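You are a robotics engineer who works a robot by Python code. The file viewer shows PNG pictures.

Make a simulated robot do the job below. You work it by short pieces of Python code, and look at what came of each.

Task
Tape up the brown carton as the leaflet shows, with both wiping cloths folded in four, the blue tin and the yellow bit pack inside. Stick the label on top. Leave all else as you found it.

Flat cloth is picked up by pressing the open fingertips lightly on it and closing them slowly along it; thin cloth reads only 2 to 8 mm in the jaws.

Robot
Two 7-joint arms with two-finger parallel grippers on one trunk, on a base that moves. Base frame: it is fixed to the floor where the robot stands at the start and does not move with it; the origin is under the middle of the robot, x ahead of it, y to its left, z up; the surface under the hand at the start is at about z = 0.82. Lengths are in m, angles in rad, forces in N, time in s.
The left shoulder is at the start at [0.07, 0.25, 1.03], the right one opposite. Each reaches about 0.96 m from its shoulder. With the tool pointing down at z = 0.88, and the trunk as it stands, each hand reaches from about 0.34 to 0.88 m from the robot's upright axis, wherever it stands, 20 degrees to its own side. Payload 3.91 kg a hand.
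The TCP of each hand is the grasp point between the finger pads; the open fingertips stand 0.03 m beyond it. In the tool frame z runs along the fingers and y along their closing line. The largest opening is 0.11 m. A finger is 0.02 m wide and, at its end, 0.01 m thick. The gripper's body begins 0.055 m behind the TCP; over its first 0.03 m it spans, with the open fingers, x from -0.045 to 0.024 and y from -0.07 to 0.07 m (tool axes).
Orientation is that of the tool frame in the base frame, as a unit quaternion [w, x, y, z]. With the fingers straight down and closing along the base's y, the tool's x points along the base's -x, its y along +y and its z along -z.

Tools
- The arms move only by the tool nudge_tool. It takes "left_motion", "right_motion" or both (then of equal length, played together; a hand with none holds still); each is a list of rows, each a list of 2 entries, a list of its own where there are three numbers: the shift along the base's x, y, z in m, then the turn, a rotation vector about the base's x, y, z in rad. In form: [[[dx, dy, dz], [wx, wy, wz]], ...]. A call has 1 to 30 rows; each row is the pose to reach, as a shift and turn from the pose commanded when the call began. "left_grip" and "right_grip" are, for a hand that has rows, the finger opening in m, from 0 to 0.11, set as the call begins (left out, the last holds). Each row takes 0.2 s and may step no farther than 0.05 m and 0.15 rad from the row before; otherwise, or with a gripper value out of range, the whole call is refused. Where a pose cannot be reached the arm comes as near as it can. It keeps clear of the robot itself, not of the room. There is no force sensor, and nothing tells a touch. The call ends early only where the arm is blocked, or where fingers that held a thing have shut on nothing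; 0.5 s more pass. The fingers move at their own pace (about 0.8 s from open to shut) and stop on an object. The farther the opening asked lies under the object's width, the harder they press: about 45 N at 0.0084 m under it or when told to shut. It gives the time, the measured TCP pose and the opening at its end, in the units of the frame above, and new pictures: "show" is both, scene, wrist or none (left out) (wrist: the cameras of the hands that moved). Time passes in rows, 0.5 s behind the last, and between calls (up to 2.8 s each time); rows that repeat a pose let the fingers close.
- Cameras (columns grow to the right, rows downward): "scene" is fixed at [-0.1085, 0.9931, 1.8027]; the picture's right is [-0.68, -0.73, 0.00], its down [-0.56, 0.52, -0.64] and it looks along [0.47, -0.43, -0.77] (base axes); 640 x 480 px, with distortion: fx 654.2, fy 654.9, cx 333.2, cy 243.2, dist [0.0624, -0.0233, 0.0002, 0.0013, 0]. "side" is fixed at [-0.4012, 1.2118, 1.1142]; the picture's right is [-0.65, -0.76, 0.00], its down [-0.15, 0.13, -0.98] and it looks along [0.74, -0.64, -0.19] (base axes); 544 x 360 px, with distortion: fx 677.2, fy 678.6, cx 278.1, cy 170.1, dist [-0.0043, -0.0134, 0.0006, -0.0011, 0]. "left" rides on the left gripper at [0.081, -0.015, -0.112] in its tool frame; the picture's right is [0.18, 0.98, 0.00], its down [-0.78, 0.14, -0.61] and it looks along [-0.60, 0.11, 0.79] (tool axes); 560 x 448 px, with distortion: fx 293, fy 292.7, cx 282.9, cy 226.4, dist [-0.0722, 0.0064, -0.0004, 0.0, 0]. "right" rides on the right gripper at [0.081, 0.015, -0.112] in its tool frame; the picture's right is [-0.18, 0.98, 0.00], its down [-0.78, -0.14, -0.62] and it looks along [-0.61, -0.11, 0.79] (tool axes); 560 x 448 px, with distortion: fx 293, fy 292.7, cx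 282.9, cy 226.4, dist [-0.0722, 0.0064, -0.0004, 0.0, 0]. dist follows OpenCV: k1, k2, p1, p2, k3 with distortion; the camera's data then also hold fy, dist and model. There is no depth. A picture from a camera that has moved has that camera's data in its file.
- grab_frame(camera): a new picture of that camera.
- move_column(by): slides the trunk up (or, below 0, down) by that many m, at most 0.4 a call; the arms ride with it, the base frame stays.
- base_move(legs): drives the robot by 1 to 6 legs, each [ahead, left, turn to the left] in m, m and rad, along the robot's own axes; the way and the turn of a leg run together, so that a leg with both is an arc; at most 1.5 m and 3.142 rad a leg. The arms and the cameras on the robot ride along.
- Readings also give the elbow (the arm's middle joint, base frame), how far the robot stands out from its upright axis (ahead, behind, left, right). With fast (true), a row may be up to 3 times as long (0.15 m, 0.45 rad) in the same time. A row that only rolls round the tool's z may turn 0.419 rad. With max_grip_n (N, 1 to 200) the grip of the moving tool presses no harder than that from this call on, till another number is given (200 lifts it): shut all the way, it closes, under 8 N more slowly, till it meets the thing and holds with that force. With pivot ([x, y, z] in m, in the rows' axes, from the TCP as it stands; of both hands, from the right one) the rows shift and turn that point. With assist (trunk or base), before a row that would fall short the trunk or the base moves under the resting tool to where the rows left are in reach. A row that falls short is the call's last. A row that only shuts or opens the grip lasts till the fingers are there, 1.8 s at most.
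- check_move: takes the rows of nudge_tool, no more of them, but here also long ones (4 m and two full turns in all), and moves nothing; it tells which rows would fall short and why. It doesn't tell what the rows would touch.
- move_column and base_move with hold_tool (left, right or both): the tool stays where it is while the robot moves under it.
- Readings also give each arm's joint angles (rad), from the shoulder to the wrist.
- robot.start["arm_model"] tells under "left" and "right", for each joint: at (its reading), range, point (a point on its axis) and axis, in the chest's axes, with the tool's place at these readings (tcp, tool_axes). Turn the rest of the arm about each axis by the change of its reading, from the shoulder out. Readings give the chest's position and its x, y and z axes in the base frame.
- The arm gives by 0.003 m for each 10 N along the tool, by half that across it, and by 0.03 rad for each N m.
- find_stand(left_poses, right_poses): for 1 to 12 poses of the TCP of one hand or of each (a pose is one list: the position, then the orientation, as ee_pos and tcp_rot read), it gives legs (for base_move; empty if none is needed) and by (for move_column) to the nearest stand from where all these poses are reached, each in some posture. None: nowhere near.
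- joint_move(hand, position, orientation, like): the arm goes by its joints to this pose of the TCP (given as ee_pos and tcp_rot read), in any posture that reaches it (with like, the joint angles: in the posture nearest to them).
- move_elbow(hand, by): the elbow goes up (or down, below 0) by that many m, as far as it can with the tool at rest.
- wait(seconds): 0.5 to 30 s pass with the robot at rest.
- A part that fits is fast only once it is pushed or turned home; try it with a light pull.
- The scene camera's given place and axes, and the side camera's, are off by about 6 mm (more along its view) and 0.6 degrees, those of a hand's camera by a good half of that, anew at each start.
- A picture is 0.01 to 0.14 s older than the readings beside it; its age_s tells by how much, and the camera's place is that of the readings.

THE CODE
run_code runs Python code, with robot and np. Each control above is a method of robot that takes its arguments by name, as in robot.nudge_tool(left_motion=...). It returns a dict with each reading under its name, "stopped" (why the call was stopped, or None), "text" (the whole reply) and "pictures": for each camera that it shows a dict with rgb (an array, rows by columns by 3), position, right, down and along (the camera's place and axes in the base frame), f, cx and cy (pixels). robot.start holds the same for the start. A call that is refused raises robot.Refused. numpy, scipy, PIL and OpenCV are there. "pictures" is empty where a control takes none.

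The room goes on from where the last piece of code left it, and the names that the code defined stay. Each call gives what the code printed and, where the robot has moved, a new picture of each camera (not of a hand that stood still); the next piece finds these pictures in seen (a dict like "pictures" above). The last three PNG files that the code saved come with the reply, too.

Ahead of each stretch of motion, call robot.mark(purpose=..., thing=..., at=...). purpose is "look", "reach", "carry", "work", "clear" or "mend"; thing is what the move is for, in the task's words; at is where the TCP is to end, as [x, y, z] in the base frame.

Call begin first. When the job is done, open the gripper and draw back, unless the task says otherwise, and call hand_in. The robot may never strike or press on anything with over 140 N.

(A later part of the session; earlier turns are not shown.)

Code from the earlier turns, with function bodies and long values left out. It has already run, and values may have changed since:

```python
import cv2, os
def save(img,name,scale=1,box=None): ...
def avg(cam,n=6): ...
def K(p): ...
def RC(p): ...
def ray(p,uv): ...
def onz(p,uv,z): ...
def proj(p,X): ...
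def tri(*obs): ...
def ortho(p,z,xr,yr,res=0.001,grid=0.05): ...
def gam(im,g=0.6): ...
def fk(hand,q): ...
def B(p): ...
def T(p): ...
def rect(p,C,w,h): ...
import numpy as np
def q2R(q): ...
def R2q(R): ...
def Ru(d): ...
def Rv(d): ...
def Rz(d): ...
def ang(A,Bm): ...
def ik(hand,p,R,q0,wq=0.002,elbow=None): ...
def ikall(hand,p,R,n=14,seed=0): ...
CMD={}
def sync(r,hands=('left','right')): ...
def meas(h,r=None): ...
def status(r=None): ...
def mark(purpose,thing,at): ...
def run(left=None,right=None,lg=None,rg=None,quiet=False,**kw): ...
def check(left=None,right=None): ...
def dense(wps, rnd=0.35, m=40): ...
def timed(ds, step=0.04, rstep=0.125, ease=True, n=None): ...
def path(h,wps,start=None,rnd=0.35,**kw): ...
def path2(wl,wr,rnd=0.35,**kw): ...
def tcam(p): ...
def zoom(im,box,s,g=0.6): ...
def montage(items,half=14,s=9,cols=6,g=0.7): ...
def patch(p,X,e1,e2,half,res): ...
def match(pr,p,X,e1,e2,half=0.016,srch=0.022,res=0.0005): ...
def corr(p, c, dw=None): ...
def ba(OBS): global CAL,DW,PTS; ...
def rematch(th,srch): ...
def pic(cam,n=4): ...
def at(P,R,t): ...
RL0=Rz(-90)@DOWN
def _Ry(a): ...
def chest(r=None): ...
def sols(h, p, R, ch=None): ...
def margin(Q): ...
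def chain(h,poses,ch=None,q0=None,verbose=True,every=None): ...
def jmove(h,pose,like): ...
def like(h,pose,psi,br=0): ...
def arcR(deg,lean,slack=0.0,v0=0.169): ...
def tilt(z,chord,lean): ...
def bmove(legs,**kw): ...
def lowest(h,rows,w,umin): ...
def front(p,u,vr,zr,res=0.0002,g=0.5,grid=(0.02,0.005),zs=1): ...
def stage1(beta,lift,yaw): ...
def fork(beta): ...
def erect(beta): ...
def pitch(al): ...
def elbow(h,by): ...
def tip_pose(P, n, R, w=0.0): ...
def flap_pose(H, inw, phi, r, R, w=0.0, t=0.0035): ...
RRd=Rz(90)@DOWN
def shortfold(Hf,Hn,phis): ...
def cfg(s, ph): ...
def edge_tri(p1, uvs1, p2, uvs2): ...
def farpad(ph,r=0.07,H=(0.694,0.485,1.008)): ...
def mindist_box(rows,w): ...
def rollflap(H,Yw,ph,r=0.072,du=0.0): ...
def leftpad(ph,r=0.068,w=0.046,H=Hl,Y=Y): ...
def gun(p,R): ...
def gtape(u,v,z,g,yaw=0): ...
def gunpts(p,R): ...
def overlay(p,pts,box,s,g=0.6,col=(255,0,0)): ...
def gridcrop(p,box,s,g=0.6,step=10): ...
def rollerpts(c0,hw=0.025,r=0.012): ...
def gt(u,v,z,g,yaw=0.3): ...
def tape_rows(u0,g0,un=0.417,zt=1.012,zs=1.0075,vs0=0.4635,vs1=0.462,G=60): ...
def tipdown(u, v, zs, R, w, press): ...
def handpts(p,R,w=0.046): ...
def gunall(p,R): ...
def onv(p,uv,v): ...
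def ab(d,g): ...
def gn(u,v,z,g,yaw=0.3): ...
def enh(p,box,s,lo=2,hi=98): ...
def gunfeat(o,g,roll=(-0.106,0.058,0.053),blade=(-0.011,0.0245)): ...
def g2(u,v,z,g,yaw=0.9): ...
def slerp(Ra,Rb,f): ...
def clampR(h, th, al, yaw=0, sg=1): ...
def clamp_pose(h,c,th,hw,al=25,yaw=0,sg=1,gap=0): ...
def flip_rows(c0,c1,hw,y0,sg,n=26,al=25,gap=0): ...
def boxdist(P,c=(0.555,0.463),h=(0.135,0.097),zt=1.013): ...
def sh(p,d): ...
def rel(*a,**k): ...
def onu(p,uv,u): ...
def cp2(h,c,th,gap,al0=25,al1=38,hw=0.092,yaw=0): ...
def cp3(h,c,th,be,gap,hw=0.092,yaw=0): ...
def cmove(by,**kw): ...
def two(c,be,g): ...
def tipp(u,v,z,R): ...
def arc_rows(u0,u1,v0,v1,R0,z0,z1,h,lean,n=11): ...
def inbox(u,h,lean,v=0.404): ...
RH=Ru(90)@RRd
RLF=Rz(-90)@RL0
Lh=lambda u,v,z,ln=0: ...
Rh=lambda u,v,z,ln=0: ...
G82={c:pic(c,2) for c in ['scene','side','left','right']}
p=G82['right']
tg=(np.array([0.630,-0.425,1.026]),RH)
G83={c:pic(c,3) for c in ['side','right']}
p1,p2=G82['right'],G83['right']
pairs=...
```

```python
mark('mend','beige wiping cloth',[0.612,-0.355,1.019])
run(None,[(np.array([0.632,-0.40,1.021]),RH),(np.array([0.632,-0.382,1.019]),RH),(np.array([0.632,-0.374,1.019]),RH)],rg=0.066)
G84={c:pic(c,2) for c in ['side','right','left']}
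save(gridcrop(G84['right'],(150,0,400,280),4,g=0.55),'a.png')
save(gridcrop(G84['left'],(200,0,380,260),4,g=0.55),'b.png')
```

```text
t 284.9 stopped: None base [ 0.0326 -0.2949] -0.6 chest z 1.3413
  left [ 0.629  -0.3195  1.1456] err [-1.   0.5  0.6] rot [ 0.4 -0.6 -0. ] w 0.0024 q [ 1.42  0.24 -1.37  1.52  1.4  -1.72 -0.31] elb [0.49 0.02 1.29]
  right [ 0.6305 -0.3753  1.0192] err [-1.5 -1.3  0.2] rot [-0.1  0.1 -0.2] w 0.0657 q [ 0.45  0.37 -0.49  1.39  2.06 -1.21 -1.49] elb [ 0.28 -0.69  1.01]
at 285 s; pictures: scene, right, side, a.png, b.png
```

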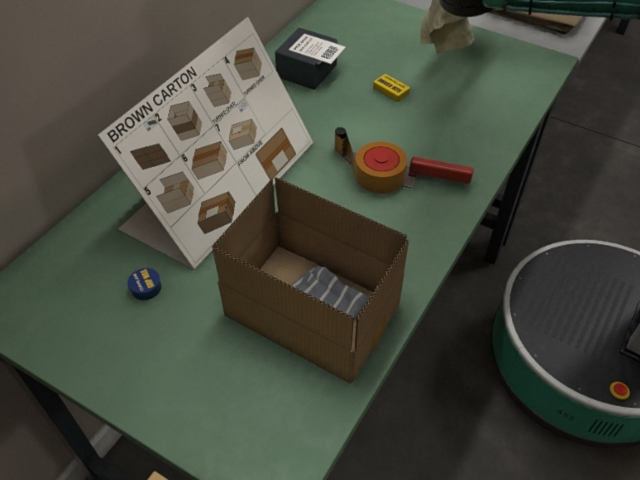

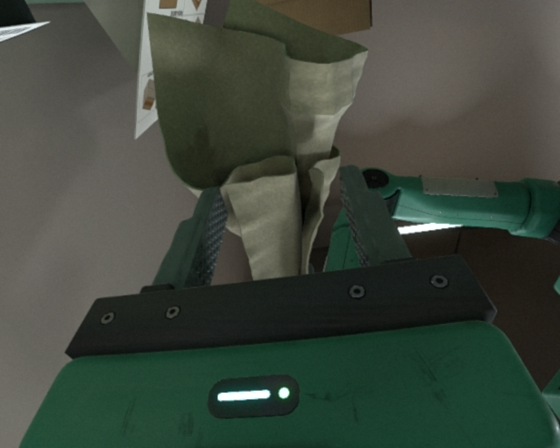

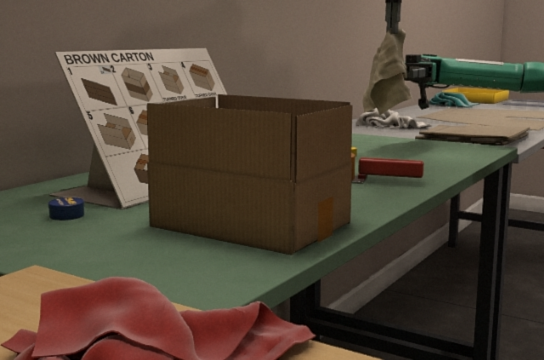

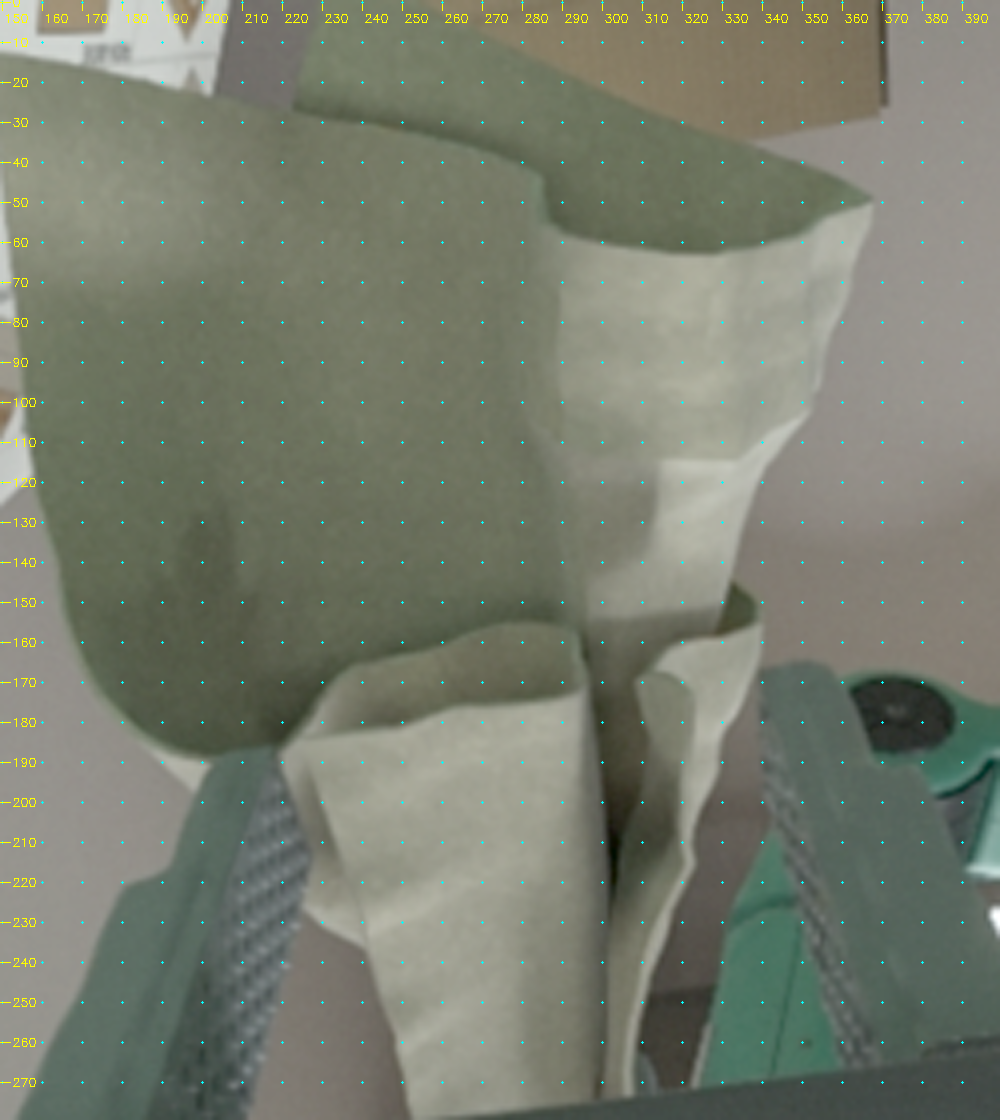

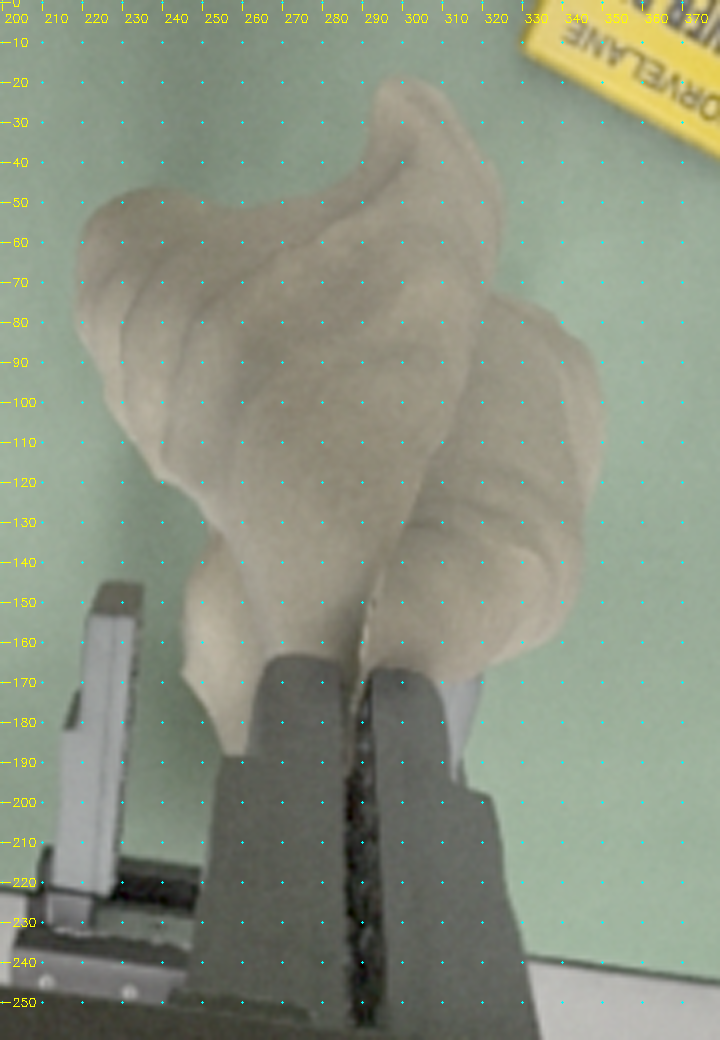

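```python
run(None,[(np.array([0.626,-0.373,1.019]),RH),(np.array([0.620,-0.370,1.019]),RH),(np.array([0.617,-0.362,1.020]),RH),(np.array([0.617,-0.354,1.021]),RH)],rg=0.026)
G85={c:pic(c,2) for c in ['side','right','left']}
save(gridcrop(G85['right'],(150,0,400,280),4,g=0.55),'a.png')
save(gridcrop(G85['left'],(200,0,380,260),4,g=0.55),'b.png')
```

```text
t 286.6 stopped: None base [ 0.0326 -0.2949] -0.6 chest z 1.3409
  left [ 0.629  -0.3194  1.1456] err [-1.   0.6  0.6] rot [ 0.4 -0.6 -0. ] w 0.0024 q [ 1.42  0.24 -1.37  1.52  1.4  -1.73 -0.31] elb [0.49 0.02 1.29]
  right [ 0.6155 -0.3549  1.0208] err [-1.5 -0.9 -0.2] rot [-0.1 -0.2 -0.3] w 0.0255 q [ 0.43  0.38 -0.52  1.45  2.05 -1.15 -1.48] elb [ 0.27 -0.69  1.01]
at 287 s; pictures: scene, right, side, a.png, b.png
```

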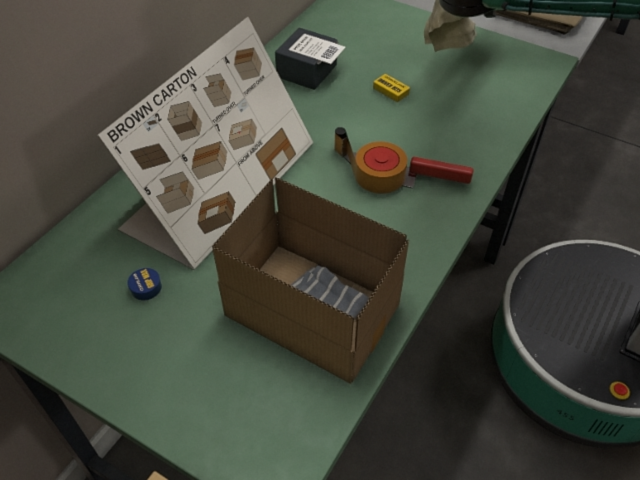

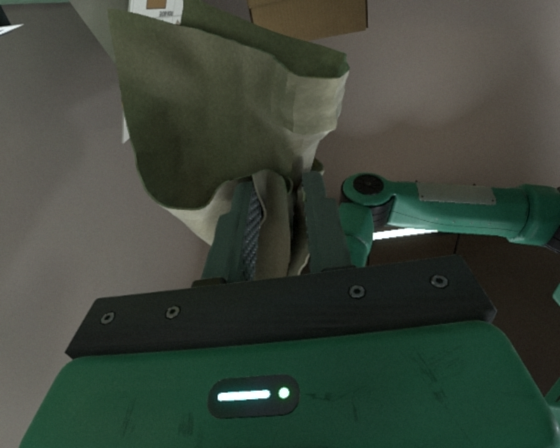

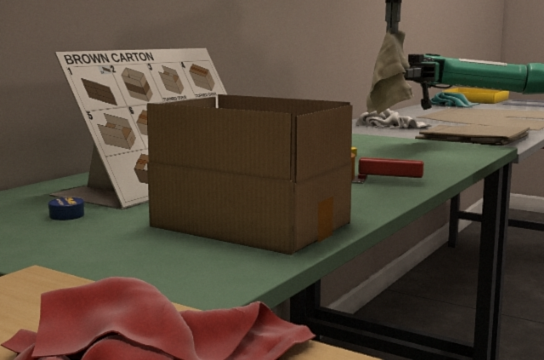

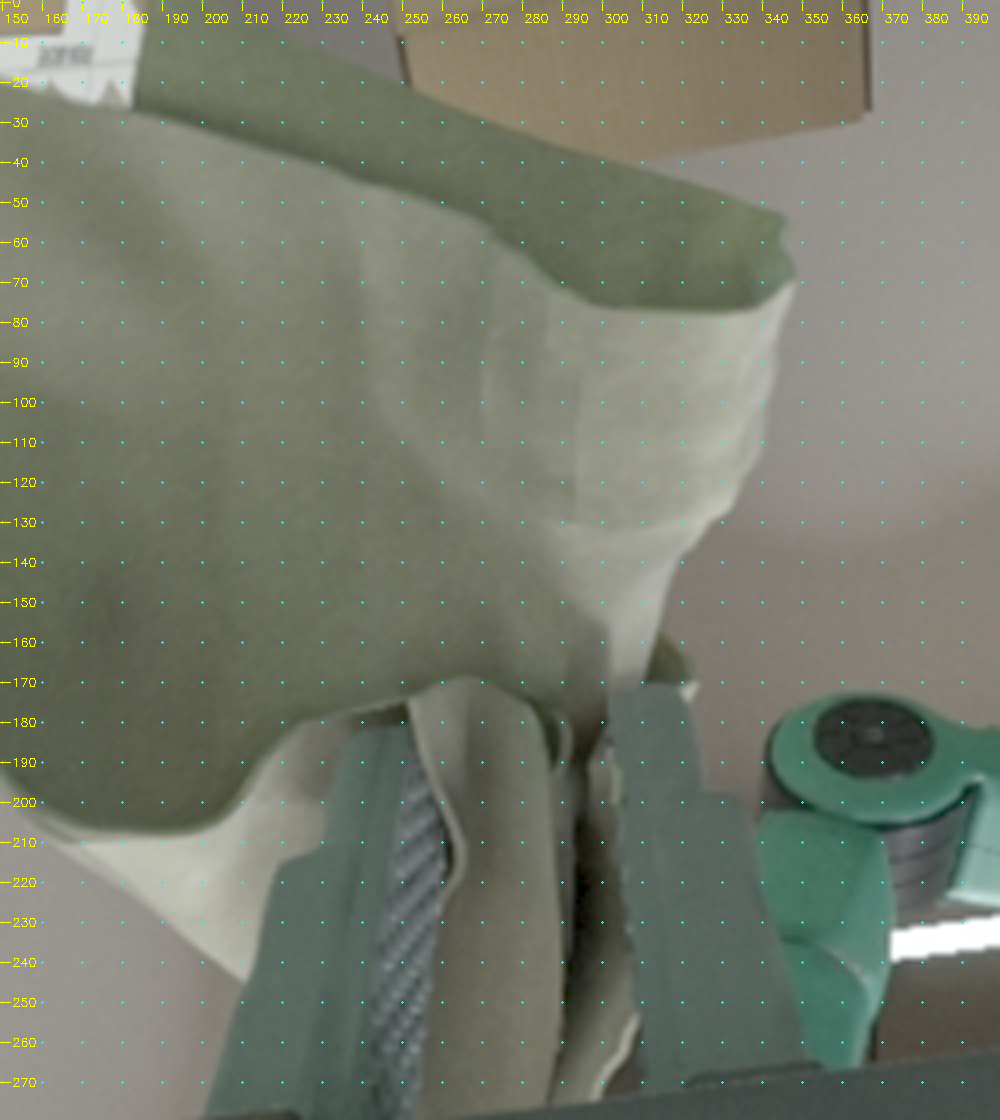

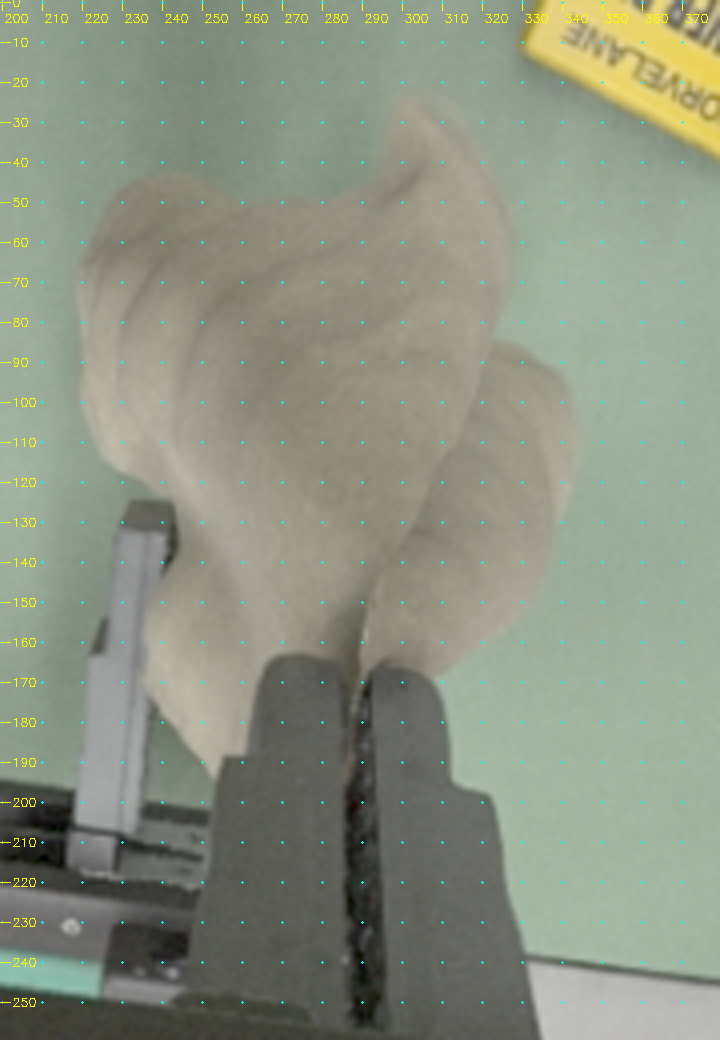

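```python
run(None,[CMD['right']],rg=0.0,max_grip_n=35)
G86={c:pic(c,2) for c in ['side','right','left']}
save(gridcrop(G86['right'],(150,0,400,280),4,g=0.55),'a.png')
```

```text
t 288.7 stopped: None base [ 0.0326 -0.2949] -0.6 chest z 1.3409
  left [ 0.629  -0.3195  1.1456] err [-1.   0.5  0.6] rot [ 0.4 -0.6 -0. ] w 0.0024 q [ 1.42  0.24 -1.37  1.52  1.4  -1.73 -0.31] elb [0.49 0.02 1.29]
  right [ 0.6158 -0.3554  1.0206] err [-1.2 -1.4 -0.4] rot [-0.2 -0.1 -0.3] w 0.0039 q [ 0.43  0.38 -0.52  1.45  2.05 -1.15 -1.48] elb [ 0.27 -0.69  1.01]
at 289 s; pictures: scene, right, side, a.png
```

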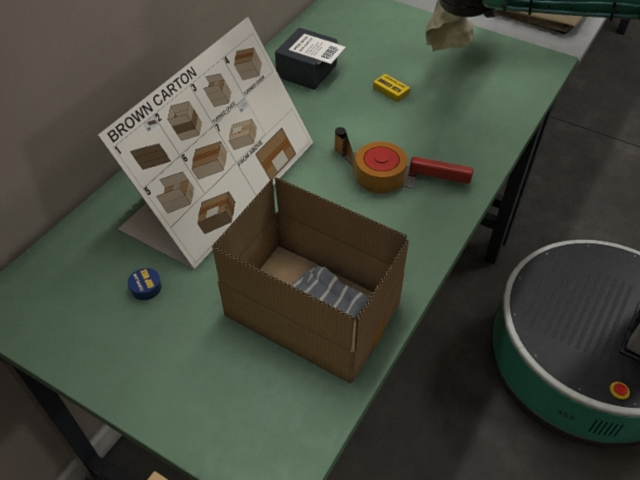

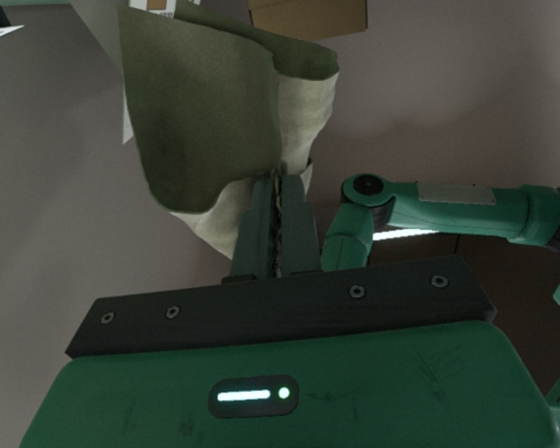

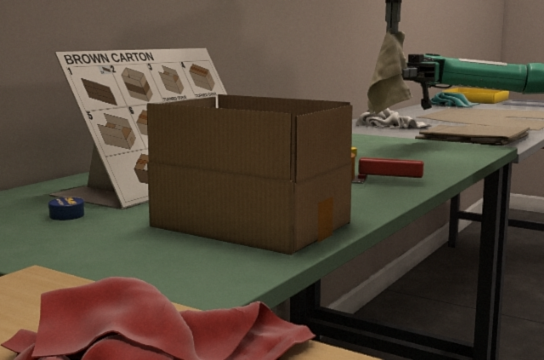

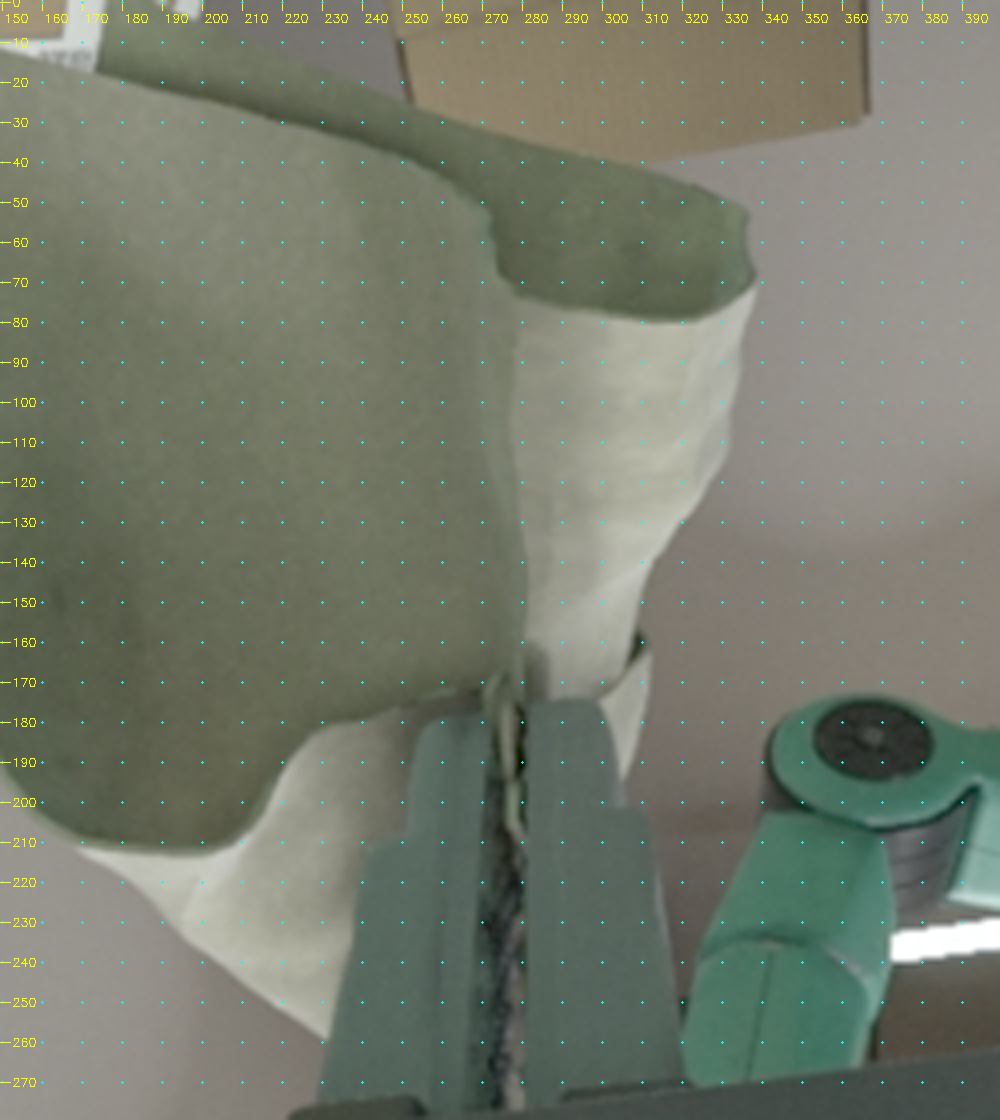

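```python
tl0=CMD['left'][0]+CMD['left'][1]@[0,0,0.03];tr0=CMD['right'][0]+CMD['right'][1]@[0,0,0.03]
d0=tr0-tl0;d1=np.array([-0.018,-0.092,0.006]);tl1=np.array([0.70,-0.335,1.075])
RLa=Ru(-30)@RLF;RRa=Ru(15)@RRd
N=13;a=[];b=[]
for i in range(1,N+1):
    f=i/N
    s=f*f*(3-2*f)*0.3+0.7*f
    d=(1-s)*d0+s*d1;d=d/np.linalg.norm(d)*((1-s)*np.linalg.norm(d0)+s*np.linalg.norm(d1))
    tl=tl0+(tl1-tl0)*s
    a.append(tipp(*tl,slerp(RL0,RLa,s)));b.append(tipp(*(tl+d),slerp(RH,RRa,s)))
print(check(a,b)['text'])
for x,y in zip(a,b):
    A=handpts(x[0],x[1],0.003);Bp=handpts(y[0],y[1],0.004)
    print(np.round(x[0],3),np.round(y[0],3),round(float(np.min(np.linalg.norm(A[:,None]-Bp[None],axis=2))),3))
```

```text
every row is in reach
every row is in reach
[ 0.633 -0.32   1.143] [ 0.62  -0.361  1.022] 0.083
[ 0.637 -0.32   1.14 ] [ 0.623 -0.369  1.023] 0.082
[ 0.642 -0.32   1.137] [ 0.627 -0.378  1.025] 0.081
[ 0.647 -0.32   1.133] [ 0.631 -0.39   1.03 ] 0.08
[ 0.653 -0.32   1.13 ] [ 0.636 -0.402  1.036] 0.079
[ 0.659 -0.32   1.126] [ 0.64  -0.414  1.046] 0.077
[ 0.665 -0.32   1.122] [ 0.646 -0.424  1.057] 0.074
[ 0.671 -0.32   1.118] [ 0.652 -0.431  1.07 ] 0.071
[ 0.678 -0.32   1.114] [ 0.659 -0.436  1.082] 0.07
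[ 0.684 -0.32   1.11 ] [ 0.665 -0.437  1.092] 0.064
[ 0.69  -0.32   1.107] [ 0.671 -0.437  1.1  ] 0.059
[ 0.695 -0.32   1.104] [ 0.677 -0.436  1.106] 0.055
[ 0.7   -0.32   1.101] [ 0.682 -0.435  1.11 ] 0.053
at 289 s; pictures: scene, side
```

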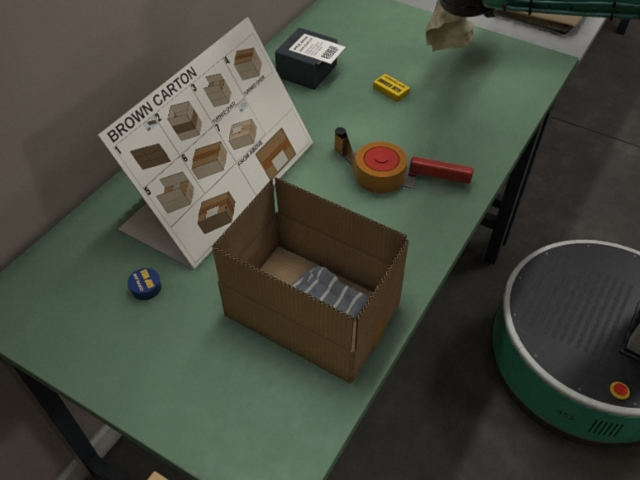

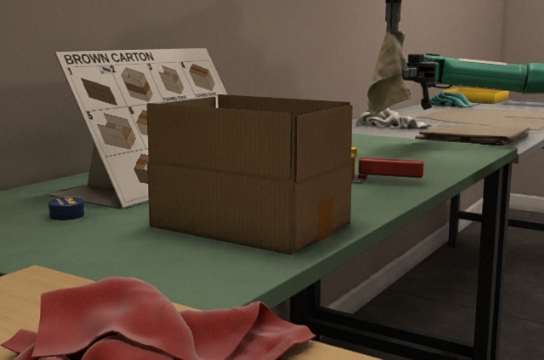

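```python
mark('mend','beige wiping cloth',b[-1][0])
run(a,b)
G87={c:pic(c,2) for c in ['scene','side','left','right']}
save(np.hstack([gam(G87['left']['rgb'],0.6),gam(G87['right']['rgb'],0.6)]),'b.png',1.4)
save(gridcrop(G87['side'],(330,15,440,145),7),'c.png')
```

```text
t 291.8 stopped: None base [ 0.0326 -0.2949] -0.6 chest z 1.3419
  left [ 0.6994 -0.3202  1.1025] err [-0.6 -0.2  1.5] rot [-0.8 -0.7 -0. ] w 0.0024 q [ 1.26  0.36 -1.28  1.38  1.55 -1.24 -2.2 ] elb [0.47 0.07 1.23]
  right [ 0.6809 -0.4351  1.1102] err [-1.1 -0.3  0.2] rot [-0.  -0.4  0. ] w 0.0039 q [ 1.13  0.52 -1.02  1.54  1.33 -1.65 -0.71] elb [ 0.42 -0.74  1.2 ]
at 293 s; pictures: scene, right, left, side, b.png, c.png
```

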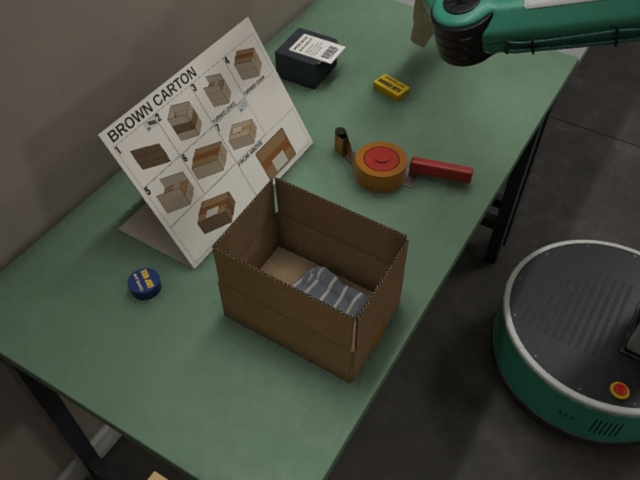

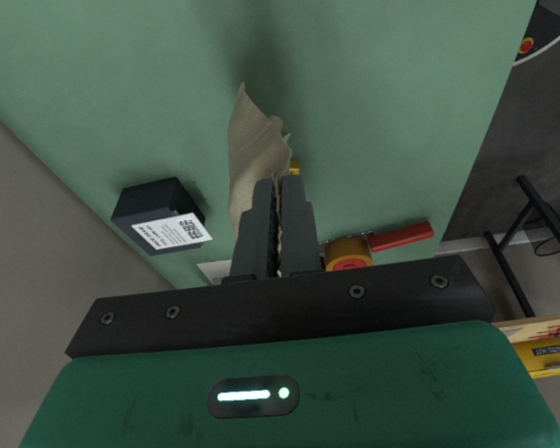

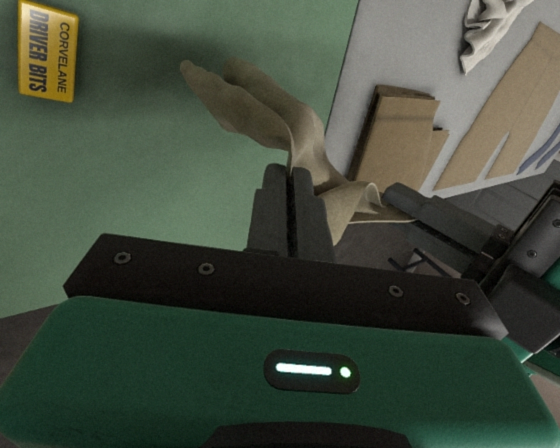

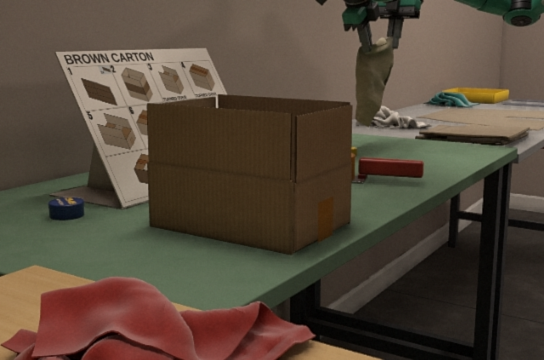

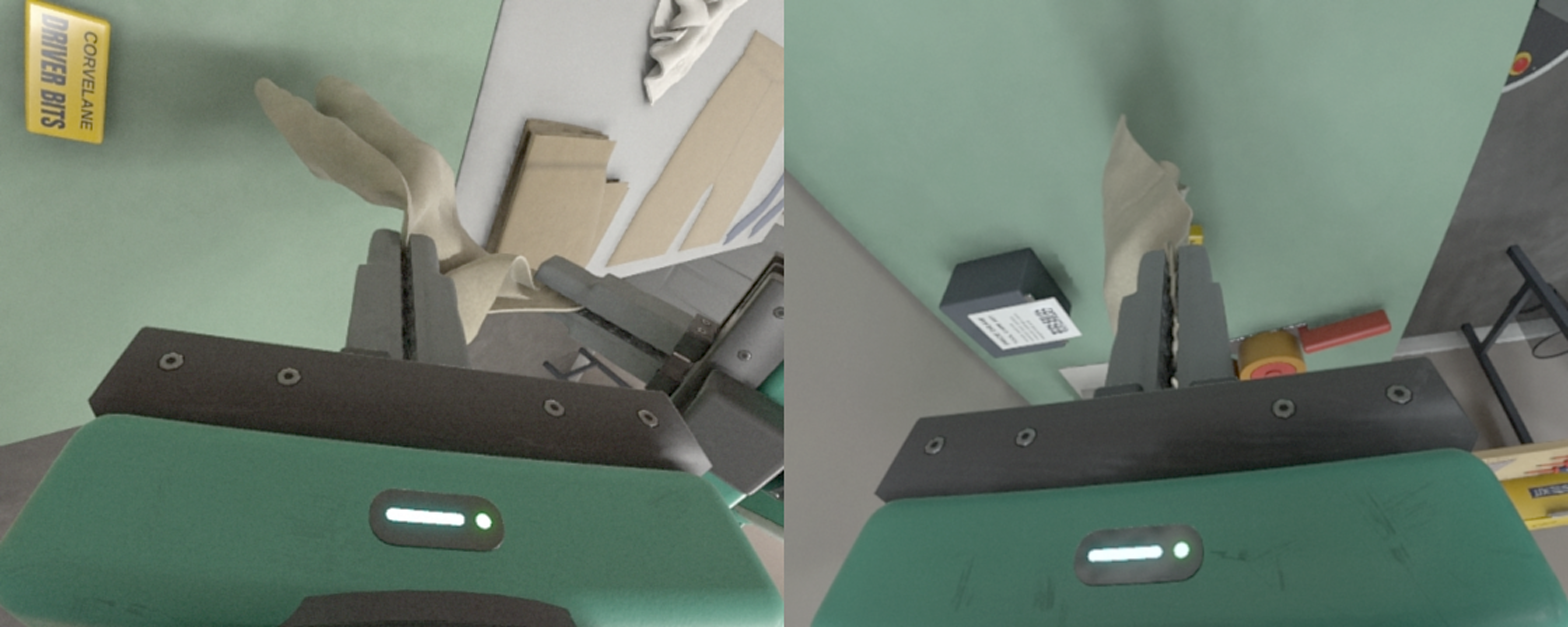

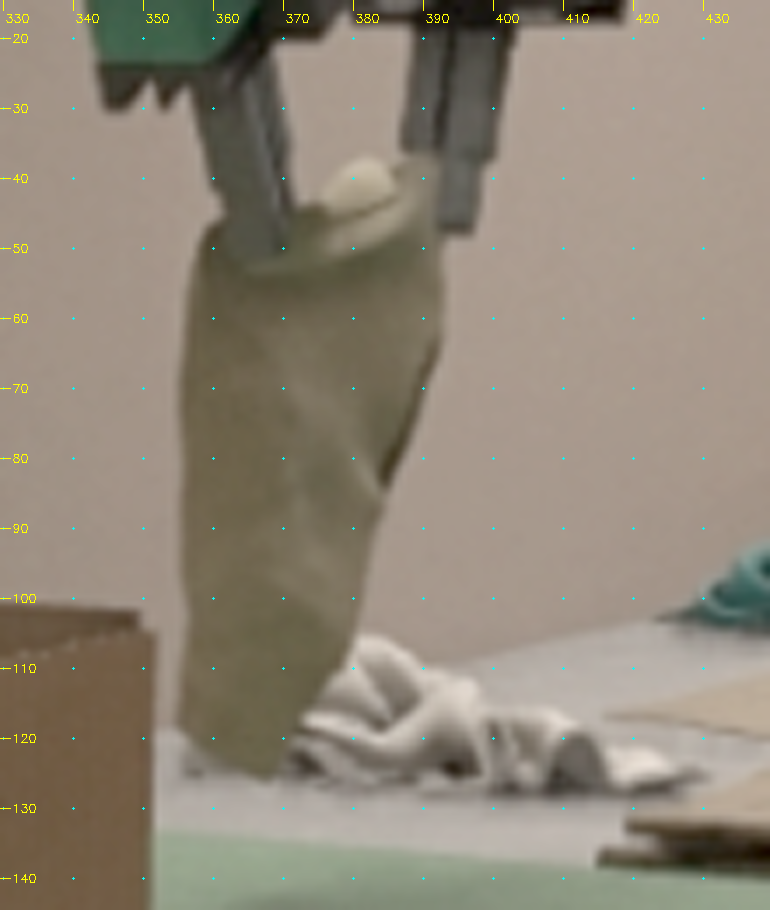

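```python
for i in range(5): robot.grab_frame(camera='side')
G87={c:pic(c,3) for c in ['scene','side','left','right']}
save(gridcrop(G87['left'],(160,30,440,260),4,g=0.5,step=20),'a.png')
save(np.hstack([gridcrop(G87['right'],(210,60,320,250),5,g=0.5),cv2.resize(gridcrop(G87['scene'],(395,0,455,60),12,g=0.5),(950,950))]),'b.png')
```

```text
at 293 s; pictures: a.png, b.png
```

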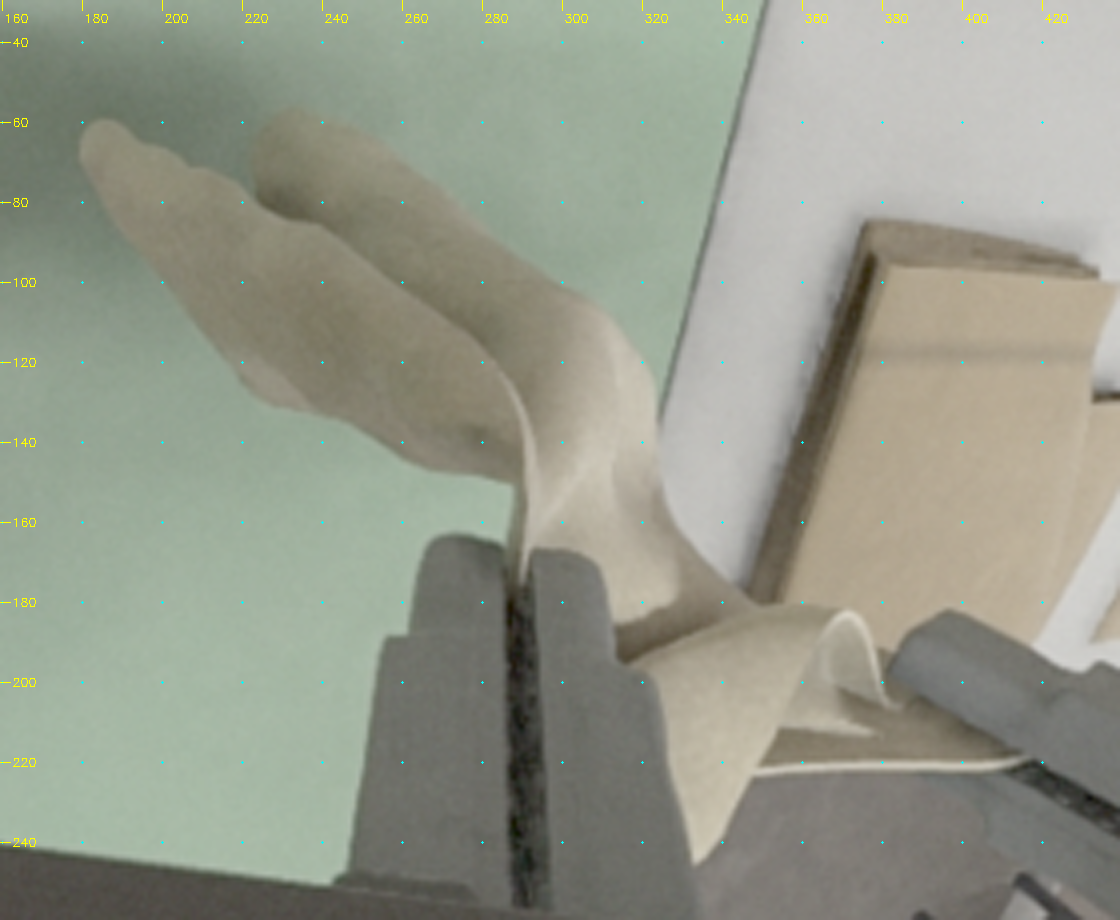

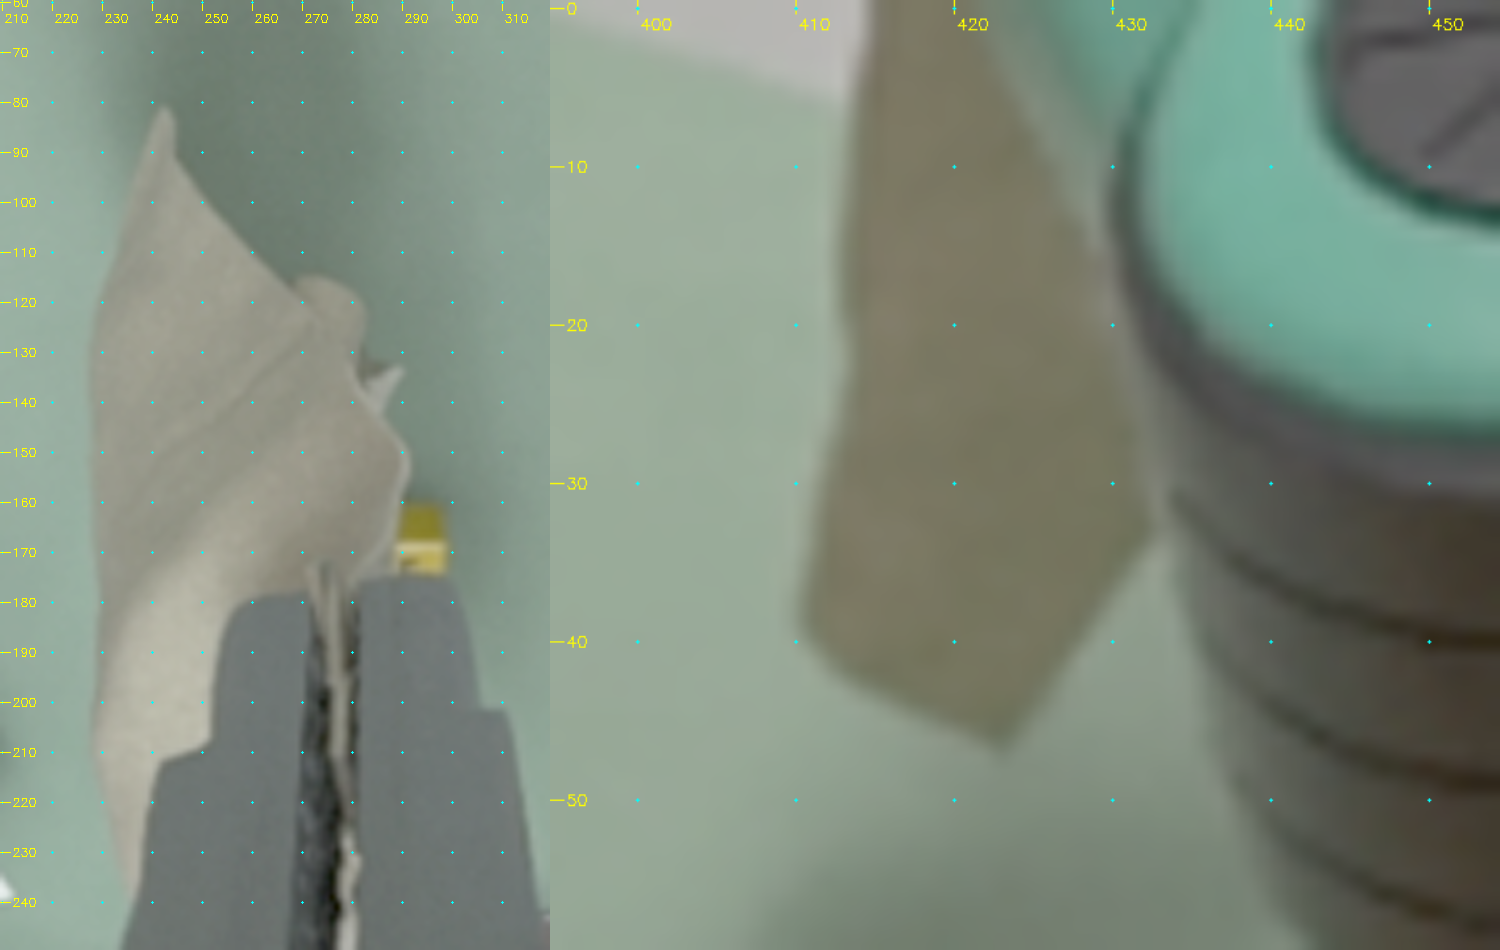

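```python
g=G87
print('fold bottom',tri((g['left'],(183,62)),(g['side'],(355,118)),(g['scene'],(410.5,39))))
print('near corner',tri((g['right'],(290,133)),(g['side'],(368,126)),(g['scene'],(423,47))))
print('far corner',tri((g['right'],(242,80)),(g['left'],(228,60))))
for nm,X in [('fb',tri((g['left'],(183,62)),(g['side'],(355,118)),(g['scene'],(410.5,39)))[0]),('nc',tri((g['right'],(290,133)),(g['side'],(368,126)),(g['scene'],(423,47)))[0]),('fc',tri((g['right'],(242,80)),(g['left'],(228,60)))[0])]:
    print(nm,np.round(X,3),{c:np.round(proj(g[c],X)[0]).tolist() for c in g})
for z in [0.85,0.87,0.89,0.92,0.96,1.0]:
    X=onz(g['right'],(242,80),z);print(np.round(X,3),{c:np.round(proj(g[c],X)[0]).tolist() for c in g})
```

```text
fold bottom (array([ 0.7298, -0.3249,  0.8996]), [0.008, 0.0039, 0.0046])
near corner (array([ 0.6914, -0.3237,  0.8828]), [0.0106, 0.0042, 0.0075])
far corner (array([ 0.7228, -0.3917,  0.8583]), [0.0028, 0.0028])
fb [ 0.73  -0.325  0.9  ] {'scene': [412.0, 38.0], 'side': [356.0, 118.0], 'left': [177.0, 54.0], 'right': [252.0, 149.0]}
nc [ 0.691 -0.324  0.883] {'scene': [425.0, 49.0], 'side': [370.0, 126.0], 'left': [172.0, 93.0], 'right': [282.0, 137.0]}
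fc [ 0.723 -0.392  0.858] {'scene': [425.0, 40.0], 'side': [369.0, 131.0], 'left': [229.0, 57.0], 'right': [244.0, 80.0]}
[ 0.727 -0.389  0.85 ] {'scene': [423.0, 43.0], 'side': [368.0, 134.0], 'left': [224.0, 52.0], 'right': [242.0, 80.0]}
[ 0.723 -0.398  0.87 ] {'scene': [426.0, 35.0], 'side': [370.0, 126.0], 'left': [239.0, 60.0], 'right': [242.0, 80.0]}
[ 0.72  -0.407  0.89 ] {'scene': [430.0, 26.0], 'side': [373.0, 119.0], 'left': [254.0, 68.0], 'right': [242.0, 80.0]}
[ 0.714 -0.42   0.92 ] {'scene': [436.0, 13.0], 'side': [377.0, 107.0], 'left': [278.0, 82.0], 'right': [242.0, 80.0]}
[ 0.707 -0.438  0.96 ] {'scene': [444.0, -4.0], 'side': [383.0, 92.0], 'left': [313.0, 102.0], 'right': [242.0, 80.0]}
[ 0.7   -0.456  1.   ] {'scene': [453.0, -23.0], 'side': [389.0, 77.0], 'left': [351.0, 124.0], 'right': [242.0, 80.0]}
at 293 s; pictures: none, as the robot has not moved
```

```python
RLb=Rv(30)@Ru(-35)@RLF
a=[];b=[]
tr1=tl1+d1
for f in [0.25,0.5,0.75,1.0]:
    a.append(tipp(*(tl1+f*np.array([0,0,0.0])),slerp(RLa,RLb,f)));b.append(tipp(*(tr1+f*np.array([0.012,-0.006,0.026])),RRa))
print(check(a,b)['text'])
for x,y in zip(a,b):
    A=handpts(x[0],x[1],0.003);Bp=handpts(y[0],y[1],0.004)
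    print(np.round(x[0],3),np.round(y[0],3),round(float(np.min(np.linalg.norm(A[:,None]-Bp[None],axis=2))),3))
run(a,b)
for i in range(5): robot.grab_frame(camera='side')
G88={c:pic(c,2) for c in ['scene','side','left','right']}
save(np.hstack([gam(G88['left']['rgb'],0.6),gam(G88['right']['rgb'],0.6)]),'b.png',1.4)
save(gridcrop(G88['side'],(330,15,440,145),7),'c.png')
```

```text
every row is in reach
every row is in reach
[ 0.703 -0.319  1.1  ] [ 0.685 -0.436  1.116] 0.057
[ 0.706 -0.319  1.099] [ 0.688 -0.438  1.123] 0.06
[ 0.709 -0.318  1.098] [ 0.691 -0.439  1.129] 0.065
[ 0.712 -0.318  1.096] [ 0.694 -0.441  1.136] 0.068
t 293.9 stopped: None base [ 0.0326 -0.2949] -0.6 chest z 1.3418
  left [ 0.7119 -0.3202  1.0985] err [-0.3 -2.4  2.2] rot [-1.4 -0.5  0.5] w 0.0027 q [ 1.24  0.19 -1.16  0.93  1.9  -1.56 -2.29] elb [0.48 0.01 1.22]
  right [ 0.6924 -0.4396  1.1341] err [-1.6  1.1 -1.9] rot [-0.2 -0.2  0.1] w 0.0039 q [ 1.18  0.51 -1.    1.5   1.35 -1.69 -0.72] elb [ 0.43 -0.73  1.21]
at 295 s; pictures: scene, right, left, side, b.png, c.png
```

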